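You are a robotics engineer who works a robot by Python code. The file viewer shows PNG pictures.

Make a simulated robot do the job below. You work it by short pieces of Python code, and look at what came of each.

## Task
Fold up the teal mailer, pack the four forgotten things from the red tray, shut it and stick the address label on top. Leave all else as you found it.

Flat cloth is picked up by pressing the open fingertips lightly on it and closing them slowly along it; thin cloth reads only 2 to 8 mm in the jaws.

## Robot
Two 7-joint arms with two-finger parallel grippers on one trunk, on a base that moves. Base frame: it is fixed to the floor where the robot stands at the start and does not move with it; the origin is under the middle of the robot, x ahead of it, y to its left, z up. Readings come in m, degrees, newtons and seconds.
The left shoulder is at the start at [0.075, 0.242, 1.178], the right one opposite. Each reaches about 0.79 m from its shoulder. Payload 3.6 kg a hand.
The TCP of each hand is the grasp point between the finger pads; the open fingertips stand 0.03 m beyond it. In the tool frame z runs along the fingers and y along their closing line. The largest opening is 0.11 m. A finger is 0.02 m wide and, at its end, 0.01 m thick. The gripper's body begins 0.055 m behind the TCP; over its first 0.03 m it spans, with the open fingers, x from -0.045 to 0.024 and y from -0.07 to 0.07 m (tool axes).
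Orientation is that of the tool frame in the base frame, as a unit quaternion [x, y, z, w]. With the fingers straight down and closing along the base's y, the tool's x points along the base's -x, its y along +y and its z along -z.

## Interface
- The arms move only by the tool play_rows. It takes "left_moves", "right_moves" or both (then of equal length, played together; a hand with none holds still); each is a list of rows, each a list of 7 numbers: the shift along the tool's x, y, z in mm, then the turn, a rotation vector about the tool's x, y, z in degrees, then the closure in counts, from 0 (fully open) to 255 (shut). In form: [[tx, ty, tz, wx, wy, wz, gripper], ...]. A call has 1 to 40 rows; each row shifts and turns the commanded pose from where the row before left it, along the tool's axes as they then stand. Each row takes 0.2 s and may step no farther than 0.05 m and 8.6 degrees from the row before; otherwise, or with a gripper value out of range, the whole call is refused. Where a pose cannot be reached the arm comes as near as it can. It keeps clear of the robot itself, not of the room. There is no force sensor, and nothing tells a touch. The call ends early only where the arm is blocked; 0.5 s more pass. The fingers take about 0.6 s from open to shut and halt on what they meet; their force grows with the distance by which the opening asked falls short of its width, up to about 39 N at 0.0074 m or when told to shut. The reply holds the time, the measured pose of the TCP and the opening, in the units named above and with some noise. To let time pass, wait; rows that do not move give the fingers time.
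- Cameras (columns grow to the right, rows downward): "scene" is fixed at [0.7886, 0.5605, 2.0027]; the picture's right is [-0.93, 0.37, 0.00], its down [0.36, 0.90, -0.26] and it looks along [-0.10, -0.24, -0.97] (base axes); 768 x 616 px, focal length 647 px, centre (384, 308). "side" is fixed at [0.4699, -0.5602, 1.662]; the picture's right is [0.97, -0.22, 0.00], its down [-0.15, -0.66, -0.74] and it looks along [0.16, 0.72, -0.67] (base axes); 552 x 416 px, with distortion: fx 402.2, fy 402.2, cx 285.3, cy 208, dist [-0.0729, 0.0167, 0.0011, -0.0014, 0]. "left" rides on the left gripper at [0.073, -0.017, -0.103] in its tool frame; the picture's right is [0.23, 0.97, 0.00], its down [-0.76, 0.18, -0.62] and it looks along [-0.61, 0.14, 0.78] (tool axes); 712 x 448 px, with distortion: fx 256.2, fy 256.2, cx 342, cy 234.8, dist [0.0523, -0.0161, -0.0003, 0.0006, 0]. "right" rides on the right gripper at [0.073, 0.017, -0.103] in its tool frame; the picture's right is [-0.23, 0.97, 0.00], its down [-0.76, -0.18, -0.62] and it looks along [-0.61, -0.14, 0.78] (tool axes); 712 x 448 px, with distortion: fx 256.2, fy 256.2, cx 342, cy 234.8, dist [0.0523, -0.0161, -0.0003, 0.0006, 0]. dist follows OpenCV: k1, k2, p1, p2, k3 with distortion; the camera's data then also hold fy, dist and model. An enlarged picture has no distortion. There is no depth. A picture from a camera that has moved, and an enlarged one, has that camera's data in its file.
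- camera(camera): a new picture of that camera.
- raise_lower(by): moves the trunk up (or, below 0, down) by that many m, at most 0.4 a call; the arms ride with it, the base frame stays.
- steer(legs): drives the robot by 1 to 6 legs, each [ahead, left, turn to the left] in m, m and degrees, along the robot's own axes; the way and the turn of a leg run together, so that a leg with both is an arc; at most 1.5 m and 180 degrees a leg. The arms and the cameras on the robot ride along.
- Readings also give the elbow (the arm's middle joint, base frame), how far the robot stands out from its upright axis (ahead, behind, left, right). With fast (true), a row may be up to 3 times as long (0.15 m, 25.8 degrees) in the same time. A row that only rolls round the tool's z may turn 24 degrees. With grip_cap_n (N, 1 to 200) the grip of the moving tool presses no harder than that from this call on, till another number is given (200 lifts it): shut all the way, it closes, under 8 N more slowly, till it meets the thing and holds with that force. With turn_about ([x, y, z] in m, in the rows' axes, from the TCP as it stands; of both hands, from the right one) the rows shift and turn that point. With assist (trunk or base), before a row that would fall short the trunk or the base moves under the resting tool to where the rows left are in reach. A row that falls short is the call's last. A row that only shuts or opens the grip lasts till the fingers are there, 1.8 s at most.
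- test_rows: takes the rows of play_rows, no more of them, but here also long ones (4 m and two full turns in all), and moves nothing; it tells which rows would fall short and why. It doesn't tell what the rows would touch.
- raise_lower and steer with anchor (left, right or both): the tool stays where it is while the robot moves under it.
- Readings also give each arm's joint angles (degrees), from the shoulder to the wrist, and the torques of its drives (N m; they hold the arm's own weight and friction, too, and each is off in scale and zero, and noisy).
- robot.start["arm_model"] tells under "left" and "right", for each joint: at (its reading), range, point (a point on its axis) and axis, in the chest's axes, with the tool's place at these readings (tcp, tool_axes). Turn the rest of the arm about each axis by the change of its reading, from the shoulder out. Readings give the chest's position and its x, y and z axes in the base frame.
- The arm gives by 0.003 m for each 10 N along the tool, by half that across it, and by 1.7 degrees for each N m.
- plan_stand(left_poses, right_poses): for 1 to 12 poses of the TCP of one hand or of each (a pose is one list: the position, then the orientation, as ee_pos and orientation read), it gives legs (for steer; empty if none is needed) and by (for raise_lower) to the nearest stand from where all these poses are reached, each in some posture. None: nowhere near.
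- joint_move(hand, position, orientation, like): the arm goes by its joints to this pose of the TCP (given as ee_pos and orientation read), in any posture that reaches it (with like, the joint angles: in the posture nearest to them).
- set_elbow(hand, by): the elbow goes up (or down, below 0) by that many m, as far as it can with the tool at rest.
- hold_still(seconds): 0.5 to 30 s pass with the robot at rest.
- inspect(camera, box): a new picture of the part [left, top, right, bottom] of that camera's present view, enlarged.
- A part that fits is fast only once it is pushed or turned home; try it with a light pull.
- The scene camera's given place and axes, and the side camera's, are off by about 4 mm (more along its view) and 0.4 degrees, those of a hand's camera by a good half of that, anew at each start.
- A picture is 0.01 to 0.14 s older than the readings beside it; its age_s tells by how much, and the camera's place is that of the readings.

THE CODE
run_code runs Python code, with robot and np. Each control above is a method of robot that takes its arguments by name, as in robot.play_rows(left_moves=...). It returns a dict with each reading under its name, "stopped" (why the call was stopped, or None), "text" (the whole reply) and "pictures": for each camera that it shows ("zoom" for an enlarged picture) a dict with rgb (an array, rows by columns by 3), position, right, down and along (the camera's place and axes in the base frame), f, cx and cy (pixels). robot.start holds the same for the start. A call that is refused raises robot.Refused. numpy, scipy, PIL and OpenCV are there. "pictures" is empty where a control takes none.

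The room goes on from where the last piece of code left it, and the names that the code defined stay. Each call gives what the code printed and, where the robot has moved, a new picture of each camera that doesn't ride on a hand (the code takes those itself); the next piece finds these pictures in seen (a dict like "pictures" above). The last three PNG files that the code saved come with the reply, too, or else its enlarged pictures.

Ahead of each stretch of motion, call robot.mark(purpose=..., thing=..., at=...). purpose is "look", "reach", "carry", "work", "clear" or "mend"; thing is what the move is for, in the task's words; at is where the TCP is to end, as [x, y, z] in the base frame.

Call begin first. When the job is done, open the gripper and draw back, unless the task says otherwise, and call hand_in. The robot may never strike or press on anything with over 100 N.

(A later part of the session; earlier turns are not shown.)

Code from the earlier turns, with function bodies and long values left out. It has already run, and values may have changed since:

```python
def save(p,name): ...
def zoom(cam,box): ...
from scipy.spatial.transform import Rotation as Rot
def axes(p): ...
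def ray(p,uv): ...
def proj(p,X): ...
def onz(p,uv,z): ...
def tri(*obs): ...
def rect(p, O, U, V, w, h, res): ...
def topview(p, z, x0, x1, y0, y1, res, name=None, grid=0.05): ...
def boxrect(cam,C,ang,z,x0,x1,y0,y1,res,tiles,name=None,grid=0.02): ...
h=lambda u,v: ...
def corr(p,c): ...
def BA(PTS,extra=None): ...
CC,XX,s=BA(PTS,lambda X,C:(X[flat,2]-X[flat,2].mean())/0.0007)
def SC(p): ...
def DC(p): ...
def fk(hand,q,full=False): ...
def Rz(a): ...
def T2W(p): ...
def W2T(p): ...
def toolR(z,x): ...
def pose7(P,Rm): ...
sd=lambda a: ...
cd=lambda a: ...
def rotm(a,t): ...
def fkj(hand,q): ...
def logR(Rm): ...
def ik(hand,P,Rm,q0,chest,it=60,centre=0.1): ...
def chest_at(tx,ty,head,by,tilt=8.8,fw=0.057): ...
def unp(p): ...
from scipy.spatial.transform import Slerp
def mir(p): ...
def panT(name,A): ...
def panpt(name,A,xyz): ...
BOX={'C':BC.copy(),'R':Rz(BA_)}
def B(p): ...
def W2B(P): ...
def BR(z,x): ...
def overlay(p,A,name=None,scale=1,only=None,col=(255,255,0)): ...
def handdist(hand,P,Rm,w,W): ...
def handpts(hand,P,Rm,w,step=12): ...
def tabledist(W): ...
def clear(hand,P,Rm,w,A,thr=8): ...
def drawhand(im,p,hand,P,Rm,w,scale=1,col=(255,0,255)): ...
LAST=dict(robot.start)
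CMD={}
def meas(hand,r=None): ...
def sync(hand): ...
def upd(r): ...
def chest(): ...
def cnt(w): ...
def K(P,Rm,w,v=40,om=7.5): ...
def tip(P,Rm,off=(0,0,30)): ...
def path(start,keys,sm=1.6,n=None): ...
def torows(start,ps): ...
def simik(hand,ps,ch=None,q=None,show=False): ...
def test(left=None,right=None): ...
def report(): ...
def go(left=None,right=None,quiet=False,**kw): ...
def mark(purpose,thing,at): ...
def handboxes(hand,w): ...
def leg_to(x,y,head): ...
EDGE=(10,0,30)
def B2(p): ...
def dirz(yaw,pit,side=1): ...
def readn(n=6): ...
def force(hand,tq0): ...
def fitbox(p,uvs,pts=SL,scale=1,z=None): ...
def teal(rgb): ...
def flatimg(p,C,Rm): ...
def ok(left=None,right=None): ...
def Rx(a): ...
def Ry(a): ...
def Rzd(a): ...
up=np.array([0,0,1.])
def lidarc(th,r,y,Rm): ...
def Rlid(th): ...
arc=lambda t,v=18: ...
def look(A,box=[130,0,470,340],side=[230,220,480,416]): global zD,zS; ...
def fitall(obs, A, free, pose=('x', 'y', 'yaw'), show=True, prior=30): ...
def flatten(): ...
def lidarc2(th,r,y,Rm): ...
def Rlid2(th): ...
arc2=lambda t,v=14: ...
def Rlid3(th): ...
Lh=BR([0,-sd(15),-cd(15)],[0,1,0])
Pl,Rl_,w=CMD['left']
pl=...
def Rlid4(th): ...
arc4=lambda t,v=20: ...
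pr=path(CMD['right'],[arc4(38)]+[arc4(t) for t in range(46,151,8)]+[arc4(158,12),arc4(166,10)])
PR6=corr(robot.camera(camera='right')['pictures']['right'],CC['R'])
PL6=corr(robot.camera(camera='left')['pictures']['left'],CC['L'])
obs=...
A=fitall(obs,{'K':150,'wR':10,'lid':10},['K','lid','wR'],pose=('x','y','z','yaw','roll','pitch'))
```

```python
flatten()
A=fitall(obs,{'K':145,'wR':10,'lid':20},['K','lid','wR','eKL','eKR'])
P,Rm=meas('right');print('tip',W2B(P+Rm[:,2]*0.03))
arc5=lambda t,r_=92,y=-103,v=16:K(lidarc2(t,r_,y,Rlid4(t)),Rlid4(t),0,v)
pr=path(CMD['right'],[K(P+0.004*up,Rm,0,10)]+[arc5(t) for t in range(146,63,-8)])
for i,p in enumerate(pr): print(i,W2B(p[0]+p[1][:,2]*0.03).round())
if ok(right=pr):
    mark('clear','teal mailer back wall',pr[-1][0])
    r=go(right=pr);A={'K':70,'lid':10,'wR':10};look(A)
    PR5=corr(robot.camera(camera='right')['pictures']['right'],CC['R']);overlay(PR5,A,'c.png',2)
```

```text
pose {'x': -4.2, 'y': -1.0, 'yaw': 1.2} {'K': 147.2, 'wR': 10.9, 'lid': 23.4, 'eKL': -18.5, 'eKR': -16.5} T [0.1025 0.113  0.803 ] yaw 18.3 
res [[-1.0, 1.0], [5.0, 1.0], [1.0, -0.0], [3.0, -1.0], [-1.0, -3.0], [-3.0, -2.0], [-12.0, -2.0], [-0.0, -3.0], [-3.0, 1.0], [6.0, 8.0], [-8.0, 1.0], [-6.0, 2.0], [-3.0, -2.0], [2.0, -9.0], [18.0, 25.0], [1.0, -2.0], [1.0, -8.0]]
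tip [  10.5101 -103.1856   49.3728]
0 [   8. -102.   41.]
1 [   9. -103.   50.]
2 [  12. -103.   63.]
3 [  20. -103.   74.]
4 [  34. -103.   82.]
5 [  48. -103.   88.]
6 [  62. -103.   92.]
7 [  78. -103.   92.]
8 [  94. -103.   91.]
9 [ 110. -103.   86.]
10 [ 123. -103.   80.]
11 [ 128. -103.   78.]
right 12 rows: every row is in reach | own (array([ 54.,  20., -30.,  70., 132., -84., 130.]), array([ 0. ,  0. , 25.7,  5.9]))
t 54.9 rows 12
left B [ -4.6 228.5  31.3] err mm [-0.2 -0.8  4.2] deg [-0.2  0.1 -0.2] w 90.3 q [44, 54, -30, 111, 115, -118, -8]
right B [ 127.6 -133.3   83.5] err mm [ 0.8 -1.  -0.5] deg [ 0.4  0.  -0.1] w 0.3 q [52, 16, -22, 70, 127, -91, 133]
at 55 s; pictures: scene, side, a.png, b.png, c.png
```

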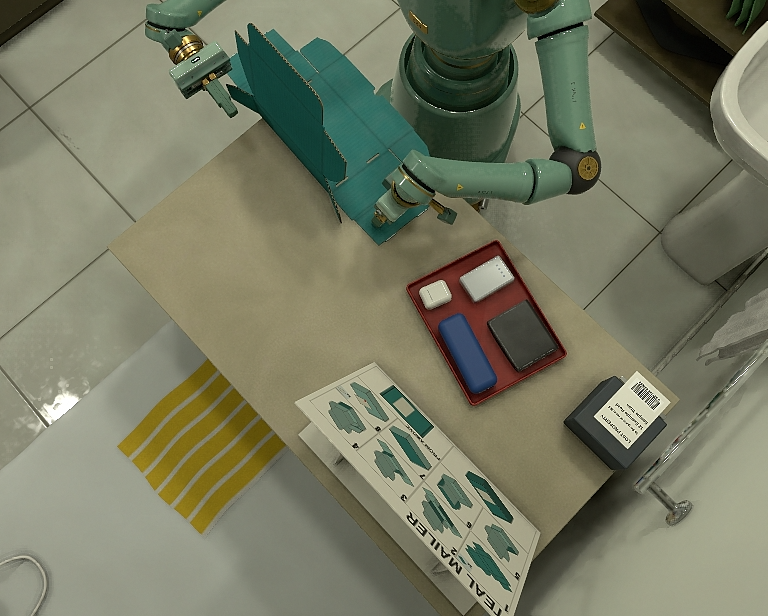

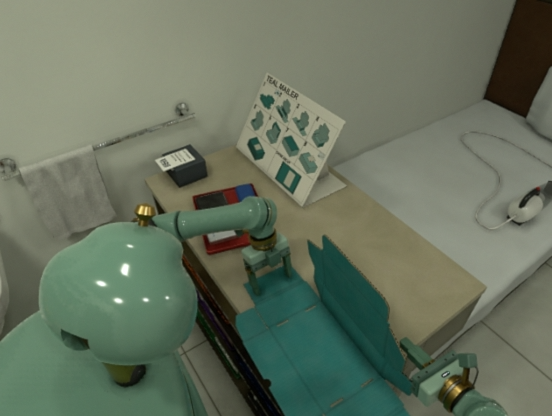

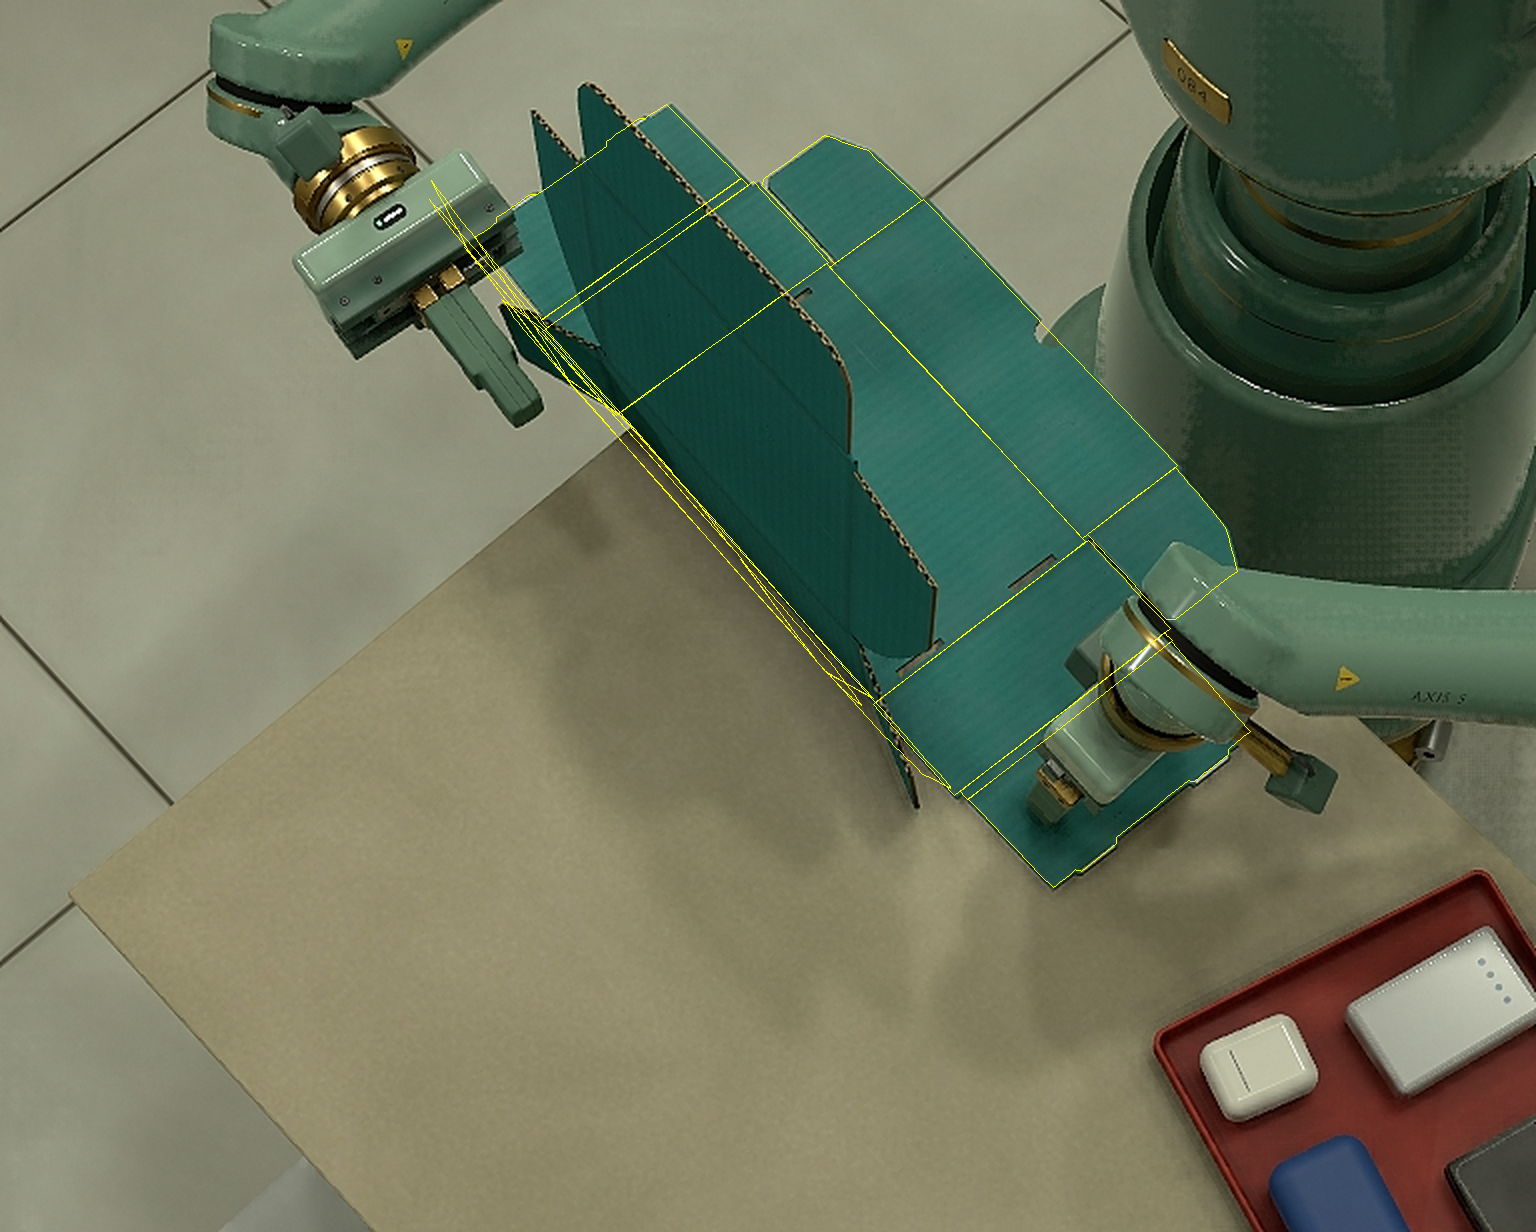

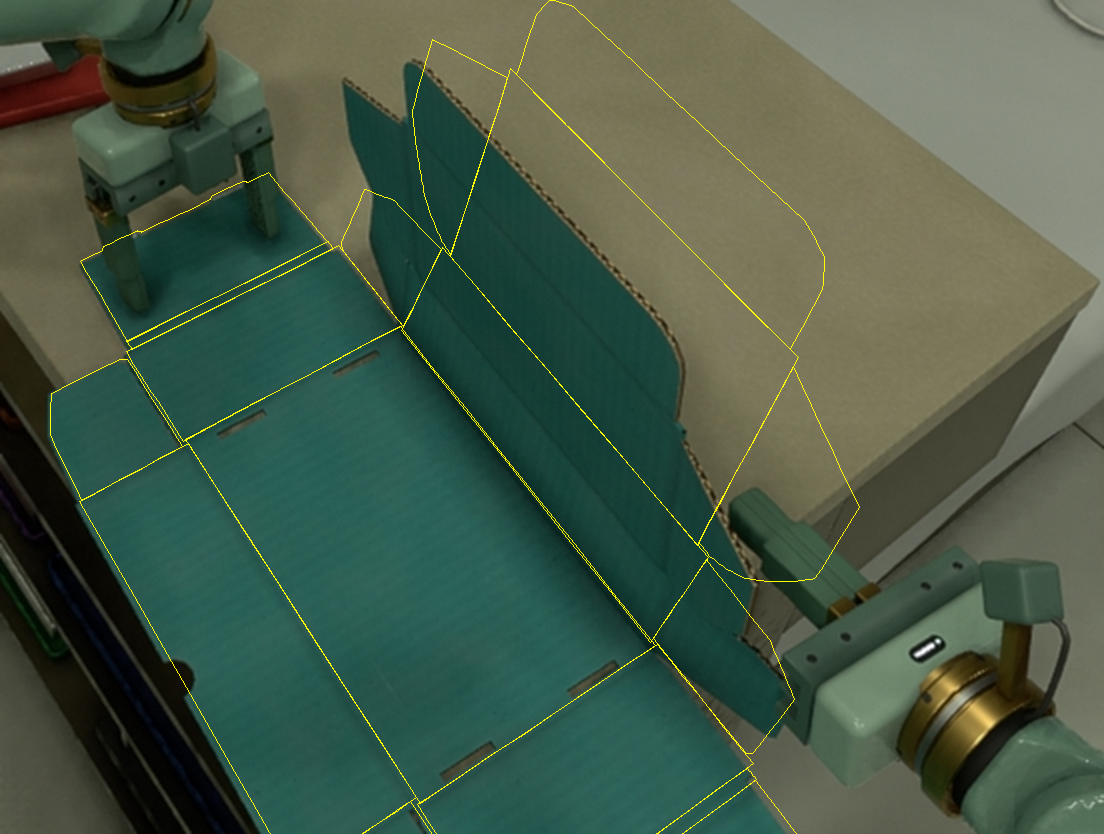

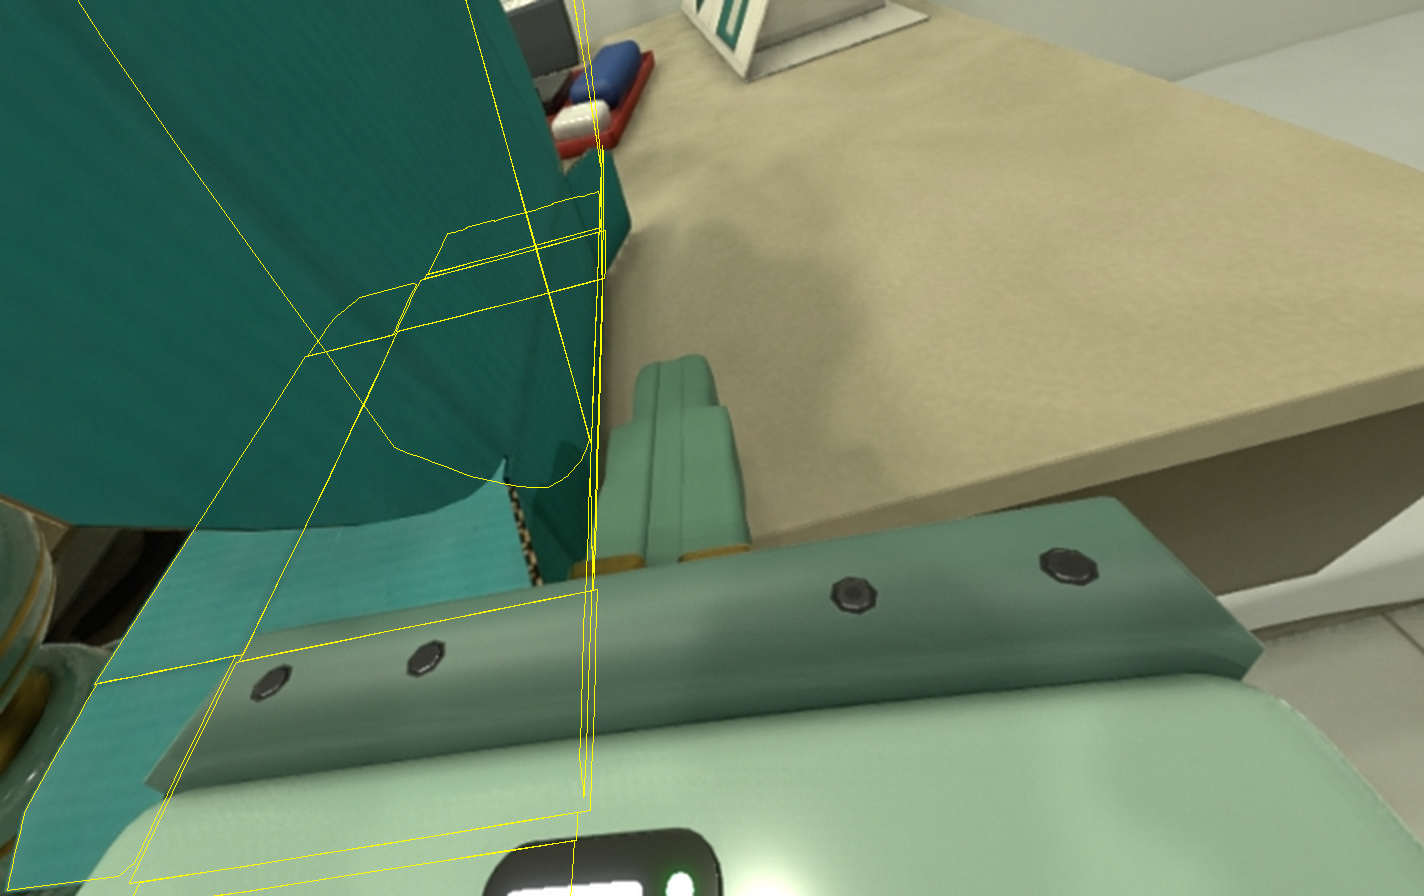

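```python
obs=[(zS,2,'base',(-41,112),(1032,572)),(zS,2,'base',(41,112),(920,657)),(zS,2,'iR',(-71,-265.5),(668,105)),(zS,2,'eFL',(-130,187),(1237,570)),(zS,2,'eFR',(-130,-187),(828,135)),
(zD,2,'base',(-41,-112),(467,762)),(zD,2,'base',(41,-112),(593,679)),(zD,2,'base',(41,112),(355,364)),(zD,2,'base',(-41,112),(242,423)),
(zS,2,'wR',(269,-169,-1),(534,112)),(zS,2,'wL',(269,169,-1),(936,588)),(zS,2,'wL',(213,169,-1),(933,645)),(zS,2,'lid',(297.5,107,-1),(856,461)),(zS,2,'eKL',(84,187,-1),(917,806)),(zS,2,'eKR',(130,-187,-1),(502,305)),(zS,2,'K',(148,-115,-1),(600,350)),(zS,2,'K',(148,115,-1),(860,643)),
(zD,2,'wL',(269,169,-1),(345,79)),(zD,2,'lid',(297.5,-107,-1),(683,430)),(zD,2,'wR',(269,-169,-1),(754,580)),(zD,2,'eKL',(84,187),(370,240)),(zD,2,'eKR',(84,-187),(775,737)),(zD,2,'K',(148,115),(408,262)),(PR5,2,'K',(148,-112,-1),(507,460)),(PR5,2,'eKL',(84,187,-2),(631,226))]
A=fitall(obs,{'K':93,'wR':10,'lid':10,'eKL':-20,'eKR':-20},['K','lid','wR','eKL','eKR'])
overlay(zD,A,'b.png',2);overlay(zS,A,'a.png',2)
```

```text
pose {'x': -1.8, 'y': -1.0, 'yaw': -0.1} {'K': 88.5, 'wR': 11.0, 'lid': 10.1, 'eKL': -19.0, 'eKR': -16.5} T [0.1004 0.1127 0.803 ] yaw 18.2 
res [[1.0, -3.0], [0.0, -2.0], [1.0, -3.0], [3.0, -1.0], [-0.0, -2.0], [0.0, -5.0], [1.0, -5.0], [1.0, -4.0], [-2.0, -1.0], [-1.0, -4.0], [0.0, -3.0], [-3.0, 2.0], [-0.0, -2.0], [-0.0, -1.0], [-1.0, -3.0], [-3.0, -4.0], [-1.0, -2.0], [-2.0, -4.0], [-1.0, -5.0], [-0.0, -1.0], [-0.0, -5.0], [-2.0, -3.0], [2.0, -1.0], [1.0, 6.0], [-1.0, -7.0]]
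at 55 s; pictures: b.png, a.png
```

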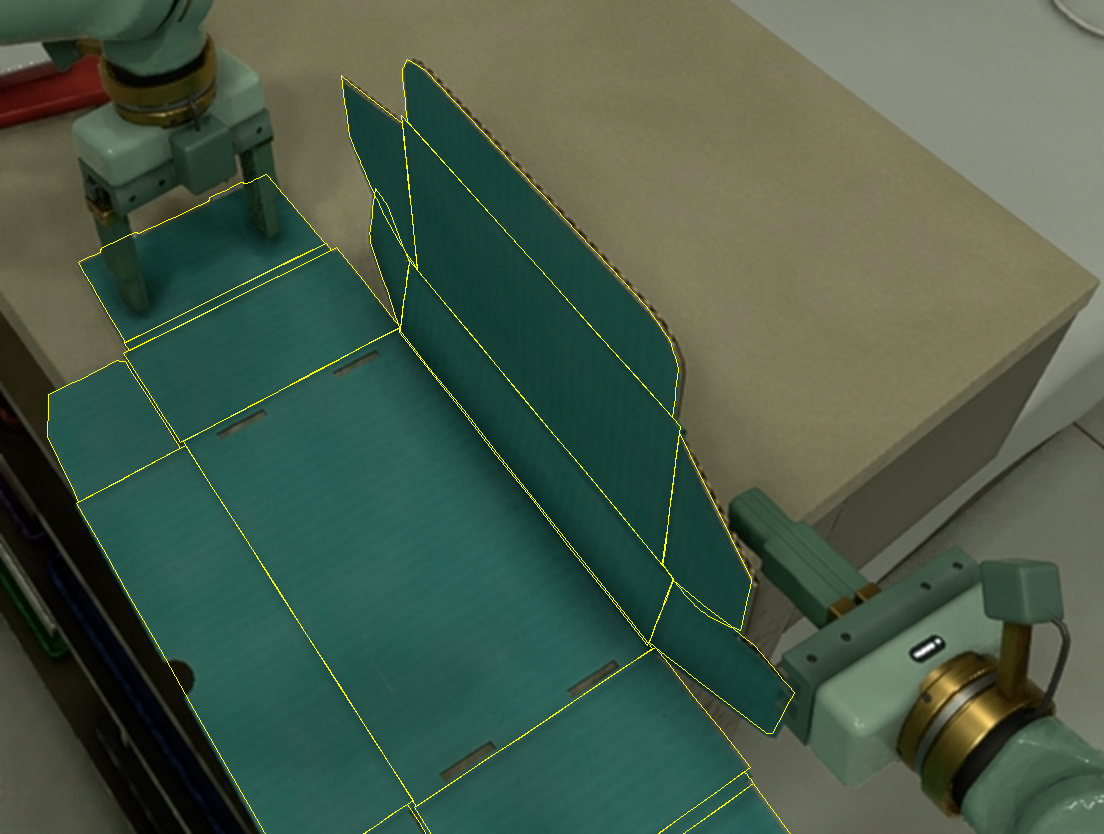

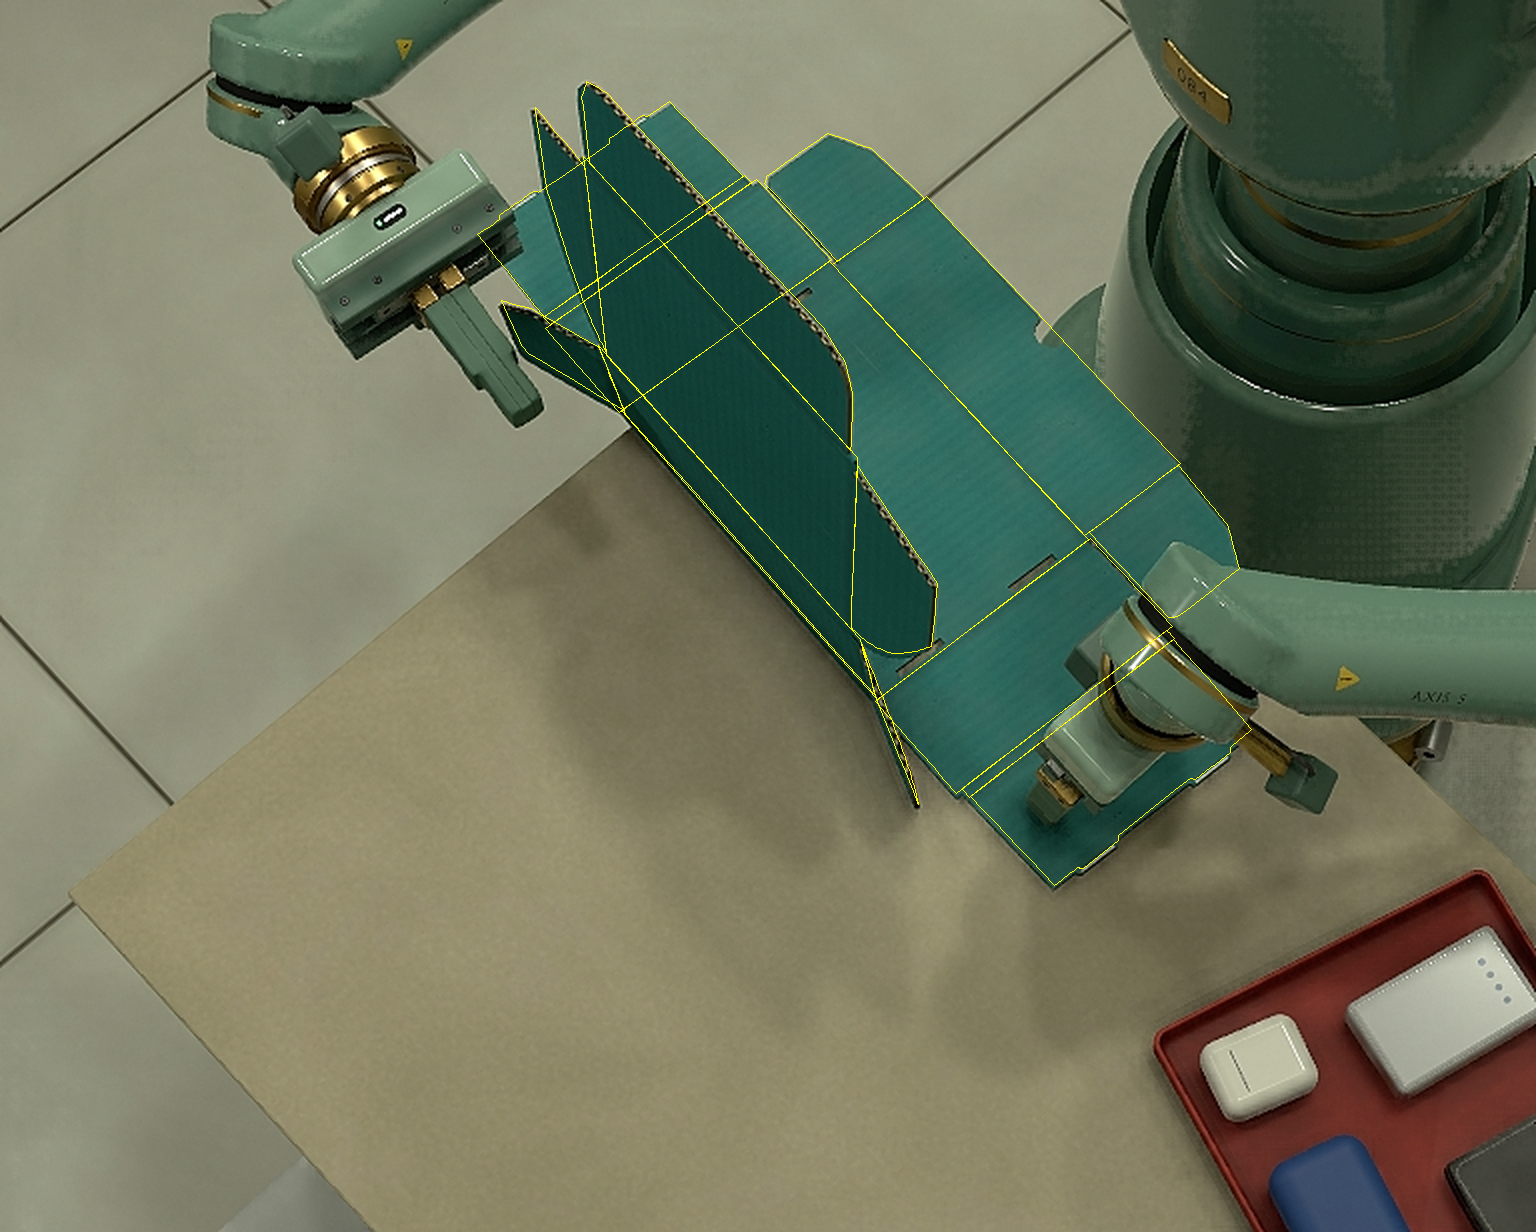

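```python
TH=2.7
def touch(name,A,xy,Rm,w=0,finger=0,gap=0,face=-1):
    # TCP such that the fingertip just touches the outer (face=-1) or inner (+1) face of a panel at flat point xy
    Rp_,t=panT(name,A);n=Rp_[:,2]*face;c=Rp_@np.array([xy[0],xy[1],-TH if face<0 else 0])+t
    Rl=BOX['R'].T@Rm
    ys=(-w/2-10,w/2+10) if finger==0 else (finger*w/2,finger*(w/2+10))
    cen=np.array([0,np.mean(ys),30.]);cs=(np.array([(a,b,30) for a in(-9.5,9.5) for b in ys])-cen)@Rl.T
    return B(c+n*((-(cs@n)).max()+gap)-Rl@cen)
def wA(**k): d=dict(A);d.update(k);return d
Lb=BR([sd(8),0,-cd(8)],[-1,0,0])
Pl,Rl_,w=CMD['left']
pl=path(CMD['left'],[K(Pl+0.028*up,Rl_,90,15),K(tip(B([-12,195,22]),Lb,EDGE),Slerp([0,1],Rot.from_matrix([Rl_,Lb]))(0.55).as_matrix(),60,30),K(tip(B([0,62,16]),Lb,EDGE),Lb,60,30),K(tip(B([0,62,-4.5]),Lb,EDGE),Lb,60,7)])
for i,p in enumerate(pl):
    c=clear('left',*p,A,12)
    if c:print('L',i,c)
print('F140',clear('left',*pl[-1],wA(F=142),20))
sync('right')
def Rear(e): return BR(dirz(np.interp(e,[20,130],[0,25]),22),[0,0,1])
def earK(e,gap=0): return touch('eKR',wA(eKR=e),(76.5+23,-115-np.interp(e,[-17,40],[60,48])),Rear(e),gap=gap)
pr0=path(CMD['right'],[K(tip(B([132,-160,60]),Rear(0)),Rear(0),0,20),K(earK(-17,14),Rear(0),0,20)],n=len(pl)-3)
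for i,p in enumerate(pr0):
    c=clear('right',*p,A,10)
    if c:print('R0',i,c)
es=list(range(-17,139,13))+[140]
for e in es: print(e,W2B(earK(e)+Rear(e)[:,2]*.03).round(),clear('right',earK(e),Rear(e),0,wA(eKR=e),10))
pr1=path(pr0[-1],[K(earK(e),Rear(e),0,16) for e in es])
print(ok(pl,pr0+pr1))
```

```text
L 0 ['iL/f- 1', 'table 2']
L 14 ['base/f+ 11']
L 15 ['base/f+ 4', 'table 6']
L 16 ['base/f+ -1', 'table -0']
L 17 ['base/f- -3', 'table -2']
F140 ['base/f- -3', 'F/r- 12', 'eFL/r+ 15', 'oL/f+ 16', 'table -2']
R0 11 ['eKR/r- 10']
R0 12 ['eKR/r- 9']
R0 13 ['eKR/r- 8']
R0 14 ['eKR/r- 8']
-17 [ 106. -169.   21.] ['eKR/f- -1']
-4 [  93. -171.   22.] ['eKR/f- 1']
9 [  81. -171.   22.] ['eKR/f- 3']
22 [  70. -168.   22.] ['eKR/f- 3']
35 [  59. -162.   23.] ['eKR/f- 3']
48 [  49. -156.   23.] ['eKR/f- 3']
61 [  40. -148.   23.] ['eKR/f- 4']
74 [  34. -138.   23.] ['eKR/f- 4']
87 [  30. -126.   23.] ['eKR/f- 3']
100 [  29. -113.   23.] ['eKR/f- 3']
113 [  31. -101.   23.] ['eKR/f+ 3']
126 [ 34. -93.  23.] ['eKR/f+ 3']
140 [ 39. -84.  23.] ['eKR/f+ 4', 'wR/cam 9']
left 18 rows: every row is in reach | own (array([  85.,   36.,  -86.,  113.,  101., -107.,  111.]), array([ 0. ,  0. , 23.2, 13.2]))
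right 27 rows: every row is in reach | own (array([ 28.,  28., -31., 113.,  80., -56., 162.]), array([0. , 0. , 9.8, 9.8]))
True
at 55 s; pictures: scene, side
```

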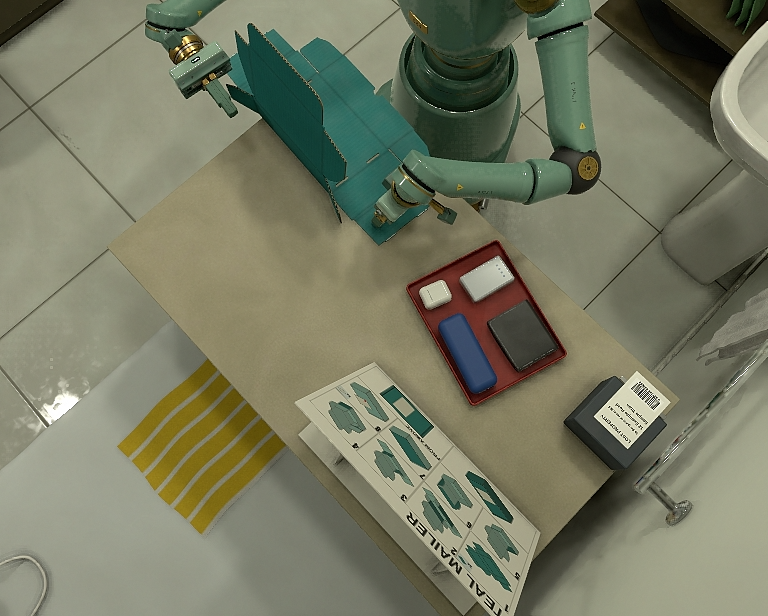

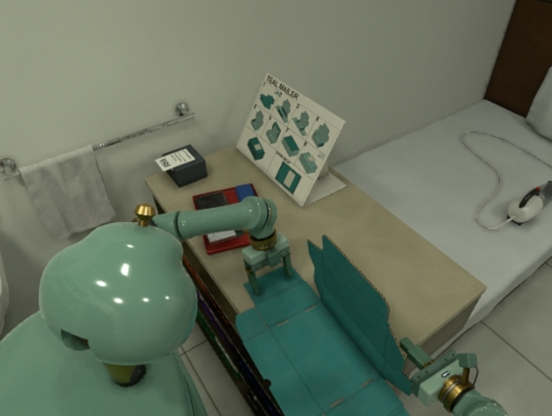

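```python
def Rear(e): return BR(dirz(np.interp(e,[20,130],[0,22]),np.interp(e,[20,130],[22,26])),[-np.interp(e,[40,130],[0,0.25]),0,1])
es=list(range(-17,130,13))+[138]
for e in es[-4:]: print(e,clear('right',earK(e),Rear(e),0,wA(eKR=e),12))
pr0=pr0+[pr0[-1]]*(len(pl)-len(pr0))
pr1=path(pr0[-1],[K(earK(e),Rear(e),0,16) for e in es]);pr1+=[pr1[-1]]*4
pr2=path(pr1[-1],[K(tip(B([28,-125,25]),Rear(138)),Rear(138),0,18),K(tip(B([10,-185,30]),Rear(138)),Rear(138),0,25)])
if ok(pl,pr0+pr1+pr2):
    mark('reach','teal mailer base and right back ear',pr0[-1][0])
    go(pl,pr0)
    mark('work','teal mailer right back ear',pr1[-1][0])
    go(right=pr1+pr2);A=wA(eKR=80);look(A)
    PR5=corr(robot.camera(camera='right')['pictures']['right'],CC['R']);overlay(PR5,A,'c.png',2)
```

```text
100 ['eKR/f- 3']
113 ['eKR/f+ 3']
126 ['eKR/f+ 4']
138 ['eKR/f+ 3']
left 18 rows: every row is in reach | own (array([  85.,   36.,  -86.,  113.,  101., -107.,  111.]), array([ 0. ,  0. , 23.2, 13.2]))
right 41 rows: every row is in reach | own (array([ 21.,  44., -21., 118., 100., -59., 138.]), array([ 0. ,  0. , 22. ,  8.9]))
t 58.8 rows 18
left B [ 4.1 61.8 30.8] err mm [-1.6 -0.2  4.2] deg [-0.1 -0.1 -0.1] w 59.9 q [70, 32, -66, 113, 102, -126, 114]
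right B [ 118.8 -193.5   33.3] err mm [-1. -1.  1.] deg [ 0.1 -0.1  0.2] w 0.3 q [51, 22, -23, 67, 128, -100, 132]
t 63.8 rows 23
left B [ 4.2 61.8 30.8] err mm [-1.5 -0.2  4.2] deg [-0.1  0.  -0.2] w 59.9 q [70, 32, -66, 113, 103, -127, 114]
right B [  -0.9 -209.2   45.6] err mm [-0.8  0.8  2.4] deg [-0.4 -0.1  0.2] w 0.3 q [18, 33, -11, 118, 100, -75, 142]
at 64 s; pictures: scene, side, a.png, b.png, c.png
```

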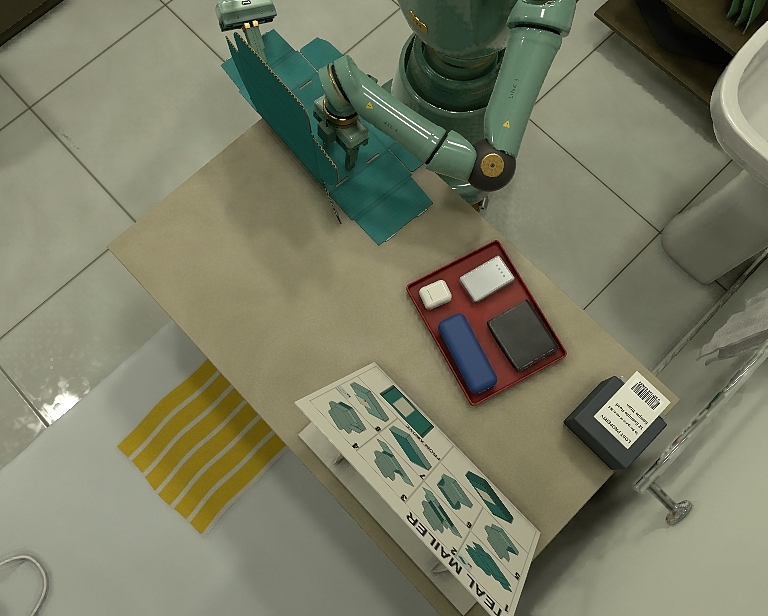

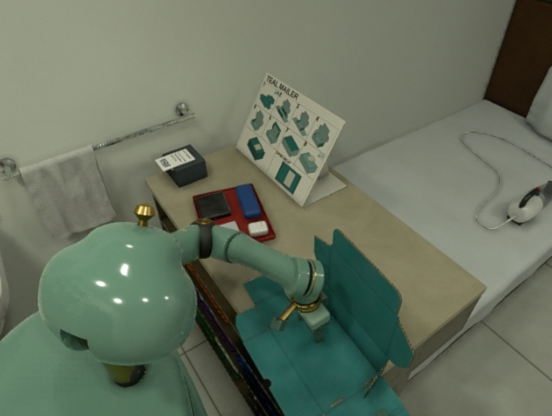

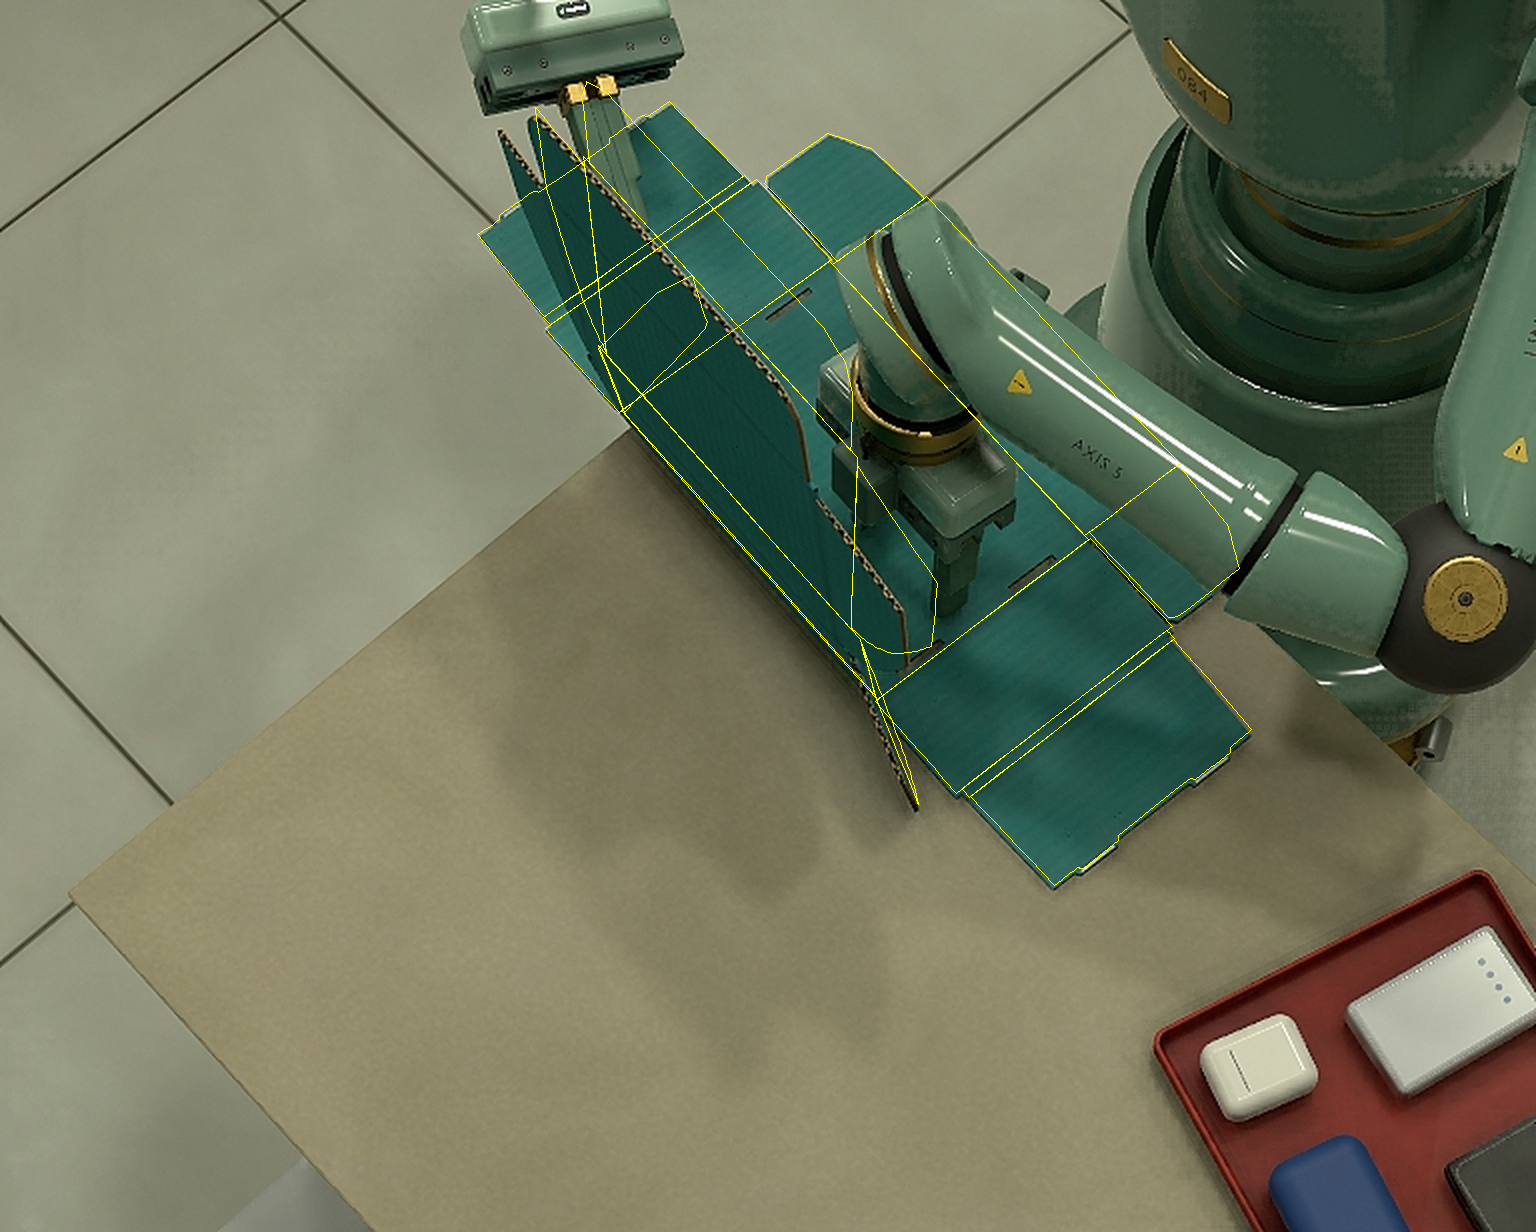

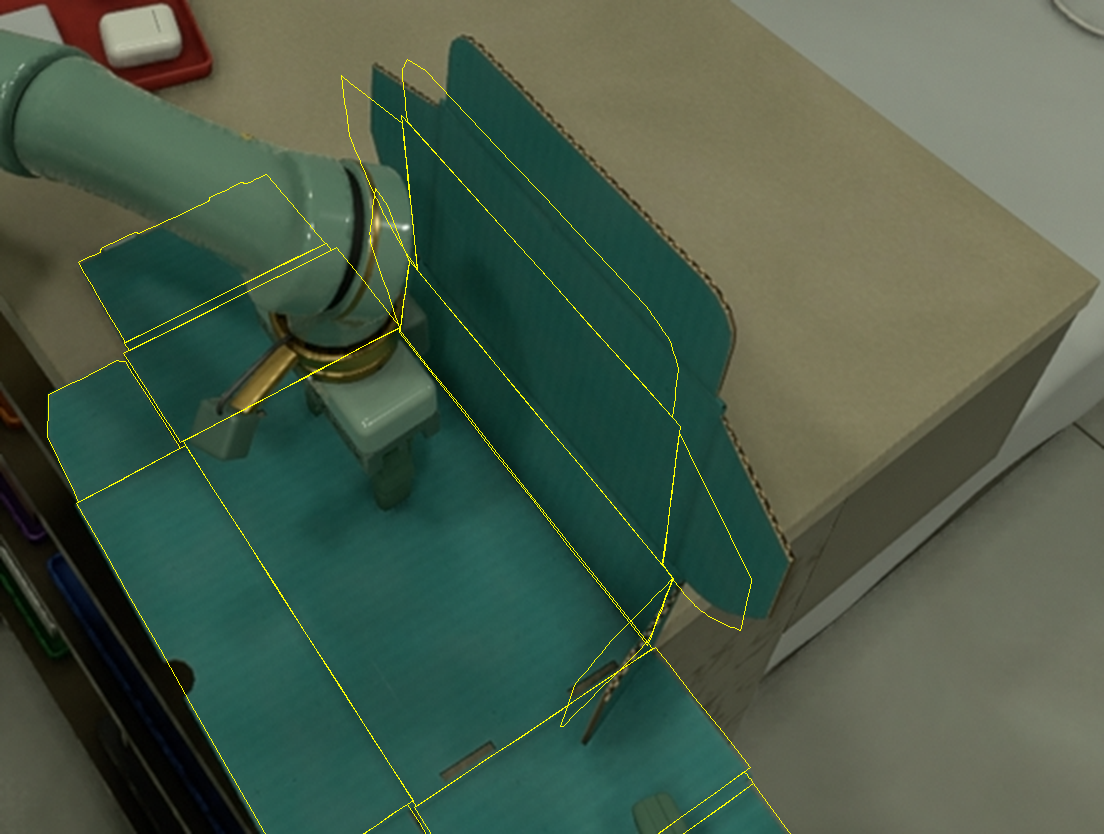

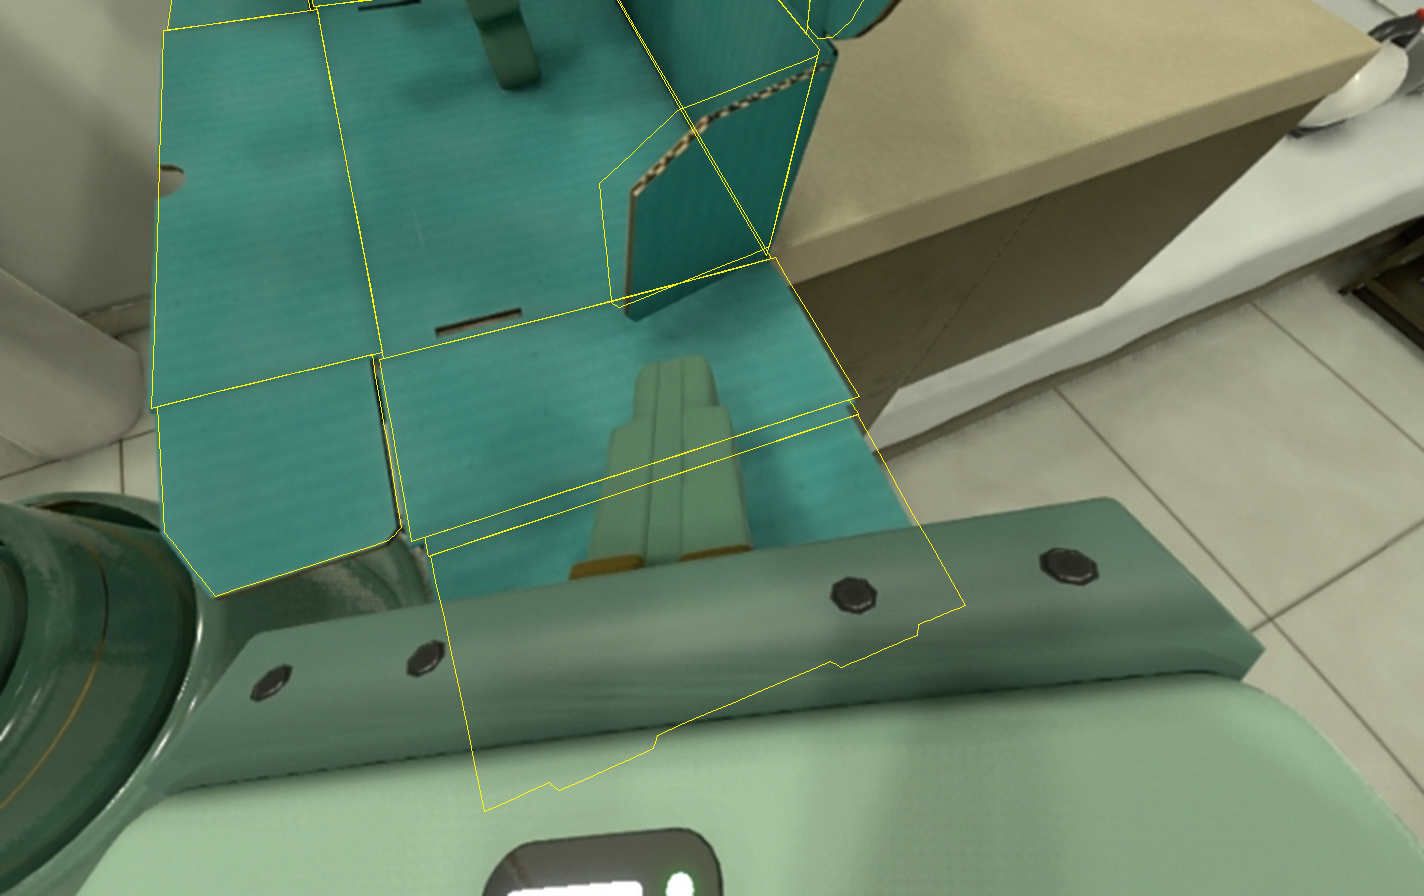

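```python
obs=[(zS,2,'base',(-41,112),(1032,572)),(zS,2,'base',(-41,-112),(789,305)),(zS,2,'iR',(-71,-265.5),(668,105)),(zS,2,'eFR',(-130,-187),(828,135)),(zS,2,'iL',(71,265.5),(1054,887)),
(zD,2,'base',(-41,-112),(467,762)),(PR5,2,'base',(-41,-112),(478,322)),(PR5,2,'eFR',(-130,-187),(216,596)),
(zS,2,'wR',(269,-169,-1),(500,132)),(zS,2,'wL',(269,169,-1),(903,612)),(zS,2,'lid',(297.5,107,-1),(814,489)),
(zD,2,'wL',(269,169,-1),(375,65)),(zD,2,'lid',(297.5,-107,-1),(724,405)),(zD,2,'wR',(269,-169,-1),(792,558)),(zD,2,'eKR',(84,-187,-1),(585,742)),(zD,2,'eKR',(146,-115,-1),(682,583)),(PR5,2,'eKR',(130,-187,-1),(634,192)),(PR5,2,'eKR',(84,-187,-1),(628,313)),(PR5,2,'eKR',(146,-115,-1),(834,62))]
A=fitall(obs,wA(K=82,eKR=68),['K','lid','eKR'])
sync('right')
def RF(f): return BR(dirz(np.interp(f,[0,140],[58,62]),np.interp(f,[0,140],[40,52])),[-1,-0.55,0])
YF=-45
def FK(f,gap=0): return touch('F',wA(F=f),(-76.5-54,YF),RF(f),gap=gap)
for f in range(0,146,12):
    print(f,W2B(FK(f)+RF(f)[:,2]*.03).round(),clear('right',FK(f),RF(f),0,wA(F=f),14), min(handdist('left',*meas('left'),60,handpts('right',FK(f),RF(f),0)).values()).round(), ik('right',FK(f),RF(f),LAST['right_joint angles'],chest()))
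```

```text
pose {'x': 0.4, 'y': -0.3, 'yaw': -0.2} {'K': 84.6, 'wR': 11.0, 'lid': 6.7, 'eKL': -19.0, 'eKR': 71.5} T [0.1006 0.1123 0.803 ] yaw 18.0 
res [[0.0, -3.0], [-1.0, -3.0], [2.0, -4.0], [0.0, -2.0], [-2.0, -1.0], [1.0, -4.0], [4.0, -0.0], [-2.0, 1.0], [-0.0, -7.0], [-2.0, -3.0], [-0.0, -3.0], [-0.0, -5.0], [-0.0, -5.0], [-2.0, -3.0], [-3.0, -2.0], [0.0, -6.0], [0.0, -0.0], [2.0, 3.0], [1.0, -5.0]]
0 [-131.  -45.  -11.] ['F/f+ -4'] 108.0 (array([  18.7182,   19.872 ,  -70.2755,  139.2721,   11.0887, -101.0836,   75.2053]), np.float64(2.2383311181304495e-13), np.float64(1.617576934208596e-14), np.float64(4.727909479975608))
12 [-132.  -45.    0.] ['F/f- -5'] 105.0 (array([  20.5461,   18.389 ,  -70.6888,  140.766 ,   15.3192, -107.238 ,   77.2068]), np.float64(2.349141625235802e-13), np.float64(1.155511809714191e-14), np.float64(3.2339597908013786))
24 [-131.  -45.   10.] ['F/f- -4'] 102.0 (array([  22.8049,   16.9145,  -70.918 ,  141.8689,   20.1716, -113.3447,   79.8173]), np.float64(2.1747095713418623e-13), np.float64(2.6773792315777285e-14), np.float64(2.131149480217715))
36 [-128.  -45.   20.] ['F/f- -2'] 94.0 (array([  25.4262,   15.3564,  -70.7354,  142.6728,   25.8907, -119.5715,   82.9469]), np.float64(2.482534153247273e-13), np.float64(4.1770274562552824e-15), np.float64(1.3272365070598084))
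48 [-123.  -45.   30.] ['F/f- 2'] 86.0 (array([  28.6513,   13.9382,  -70.2885,  143.0759,   32.5841, -125.7302,   86.892 ]), np.float64(3.016673650526934e-13), np.float64(2.1115716247401715e-14), np.float64(0.9241446264353215))
60 [-116.  -45.   39.] ['F/f- 3'] 78.0 (array([  32.9933,   13.0525,  -69.9998,  142.9836,   40.3902, -131.4613,   92.1736]), np.float64(3.310368768515582e-13), np.float64(2.024609906643462e-14), np.float64(1.016383547560423))
72 [-107.  -45.   46.] ['F/f- 3'] 71.0 (array([  39.24  ,   13.2179,  -70.6341,  142.3307,   49.209 , -135.8604,   99.2206]), np.float64(1.3459486817628834e-13), np.float64(1.1859355420170827e-14), np.float64(1.6692802258699828))
84 [-96. -45.  51.] ['F/f- 4'] 61.0 (array([  48.4494,   14.8386,  -73.4165,  141.0999,   57.9972, -136.8401,  107.5974]), np.float64(2.5291887541956844e-13), np.float64(1.1088835716587556e-14), np.float64(2.900088935344172))
96 [-83. -45.  54.] ['F/f- 4'] 49.0 (array([  57.2398,   16.6519,  -76.5854,  139.3302,   63.4002, -133.5073,  112.3512]), np.float64(1.5747811689096287e-13), np.float64(2.704635297559296e-14), np.float64(4.669815729275882))
108 [-70. -45.  54.] ['F/f- 3'] 38.0 (array([  61.9234,   17.7589,  -77.6389,  137.1142,   65.3793, -129.2739,  112.0591]), np.float64(6.361966793964976e-14), np.float64(1.5791116672825057e-14), np.float64(6.885832525601245))
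120 [-57. -45.  50.] ['F/f- 3'] 31.0 (array([  63.4243,   18.3778,  -77.1399,  134.586 ,   65.634 , -125.7148,  109.2253]), np.float64(2.6533898418722023e-13), np.float64(7.071574315841268e-15), np.float64(9.414040214705551))
132 [-45. -45.  44.] ['F/f- 3'] 28.0 (array([  63.0927,   18.6507,  -75.9785,  131.9028,   64.9358, -122.8264,  105.4339]), np.float64(3.773292731877087e-13), np.float64(4.075161806858202e-14), np.float64(12.097171287028488))
144 [-36. -45.  35.] ['F/f- 3'] 28.0 (array([  61.5071,   18.6654,  -74.5552,  129.6556,   63.3623, -120.6783,  101.6088]), np.float64(6.369057972232327e-14), np.float64(2.044829183166807e-14), np.float64(14.344416762691026))
at 64 s; pictures: none, as the robot has not moved
```

```python
mark('reach','teal mailer front wall',FK(0))
Pb=meas('left')[0]
r=upd(robot.raise_lower(by=0.07,anchor='left'));print(r['stopped']);sync('right');report()
def Rs(R0,R1,t): return Slerp([0,1],Rot.from_matrix([R0,R1]))(t).as_matrix()
Rm=CMD['right'][1]
pr0=path(CMD['right'],[K(tip(B([-150,-130,45]),Rs(Rm,RF(0),.7)),Rs(Rm,RF(0),.7),0),K(tip(B([-180,-80,0]),RF(0)),RF(0),0,30),K(tip(B([-165,-62,-24]),RF(0)),RF(0),0,20),K(tip(B([-134,-45,-27]),RF(0)),RF(0),0,20)])
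for i,p in enumerate(pr0):
    c=clear('right',*p,A,14)
    if c:print('R0',i,c)
pr1=path(pr0[-1],[K(FK(f),RF(f),0,14) for f in list(range(0,133,12))+[141]])
print(ok(right=pr0+pr1))
```

```text
None
left B [ 6.  62.1 30.5] err mm [ 0.7 -0.3  3.9] deg [-0.2 -0.5 -0.5] w 59.9 q [56, 29, -64, 102, 86, -116, 99]
right B [   0.9 -210.3  112.7] err mm [0. 0. 0.] deg [0. 0. 0.] w 0.3 q [31, 52, -39, 113, 105, -46, 132]
R0 21 ['F/f- 10']
R0 22 ['F/r- -1']
R0 23 ['F/r- -4']
right 38 rows: right hand would fall short: row 13, 14, 18, 19, 20 (row 13: joint 4 at its end (1 is at the shoulder); short by 0.008 m and 4.0 degrees; another posture of the arm reaches the last pose; with assist the robot looks for a place from which the rows are in reach) | own (array([  26.,    9.,  -53.,  120.,   36., -108.,   63.]), array([6.9, 0.3, 0. , 7. ]))
False
at 66 s; pictures: scene, side
```

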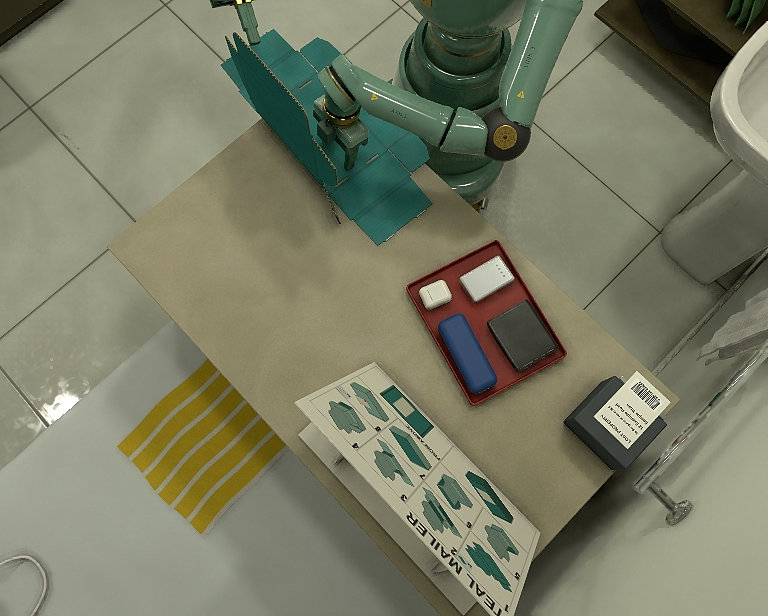

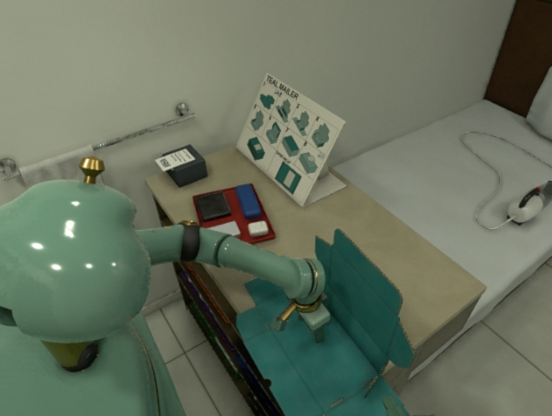

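```python
YF=-40
R1=Rs(Rm,RF(0),.75)
pr0=path(CMD['right'],[K(tip(B([-110,-95,28]),R1),R1,0),K(tip(B([-168,-55,12]),RF(0)),RF(0),0,30),K(tip(B([-166,-52,-22]),RF(0)),RF(0),0,20),K(tip(B([-140,YF-3,-27]),RF(0)),RF(0),0,16)])
for i,p in enumerate(pr0):
    c=clear('right',*p,A,14)
    if c:print('R0',i,c)
def FK(f,gap=0): return touch('F',wA(F=f),(-76.5-54,YF),RF(f),gap=gap)
pr1=path(pr0[-1],[K(FK(f),RF(f),0,14) for f in list(range(0,133,12))+[141]])
print(ok(right=pr0+pr1))
```

```text
R0 16 ['F/f- 11']
R0 17 ['F/f- 9']
R0 18 ['F/f- 14']
R0 19 ['F/f- 13']
R0 20 ['F/f- 9']
R0 21 ['F/f- 11']
R0 22 ['F/r- 3']
R0 23 ['F/r- -1']
right 38 rows: right hand would fall short: row 18, 19, 20, 21 (row 18: the arm would meet the robot's body; short by 0.017 m and 7.0 degrees; another posture of the arm reaches the last pose; with assist the robot looks for a place from which the rows are in reach) | own (array([  28.,   10.,  -55.,  119.,   37., -108.,   66.]), array([0. , 0. , 7.6, 6.6]))
False
at 66 s; pictures: scene, side
```

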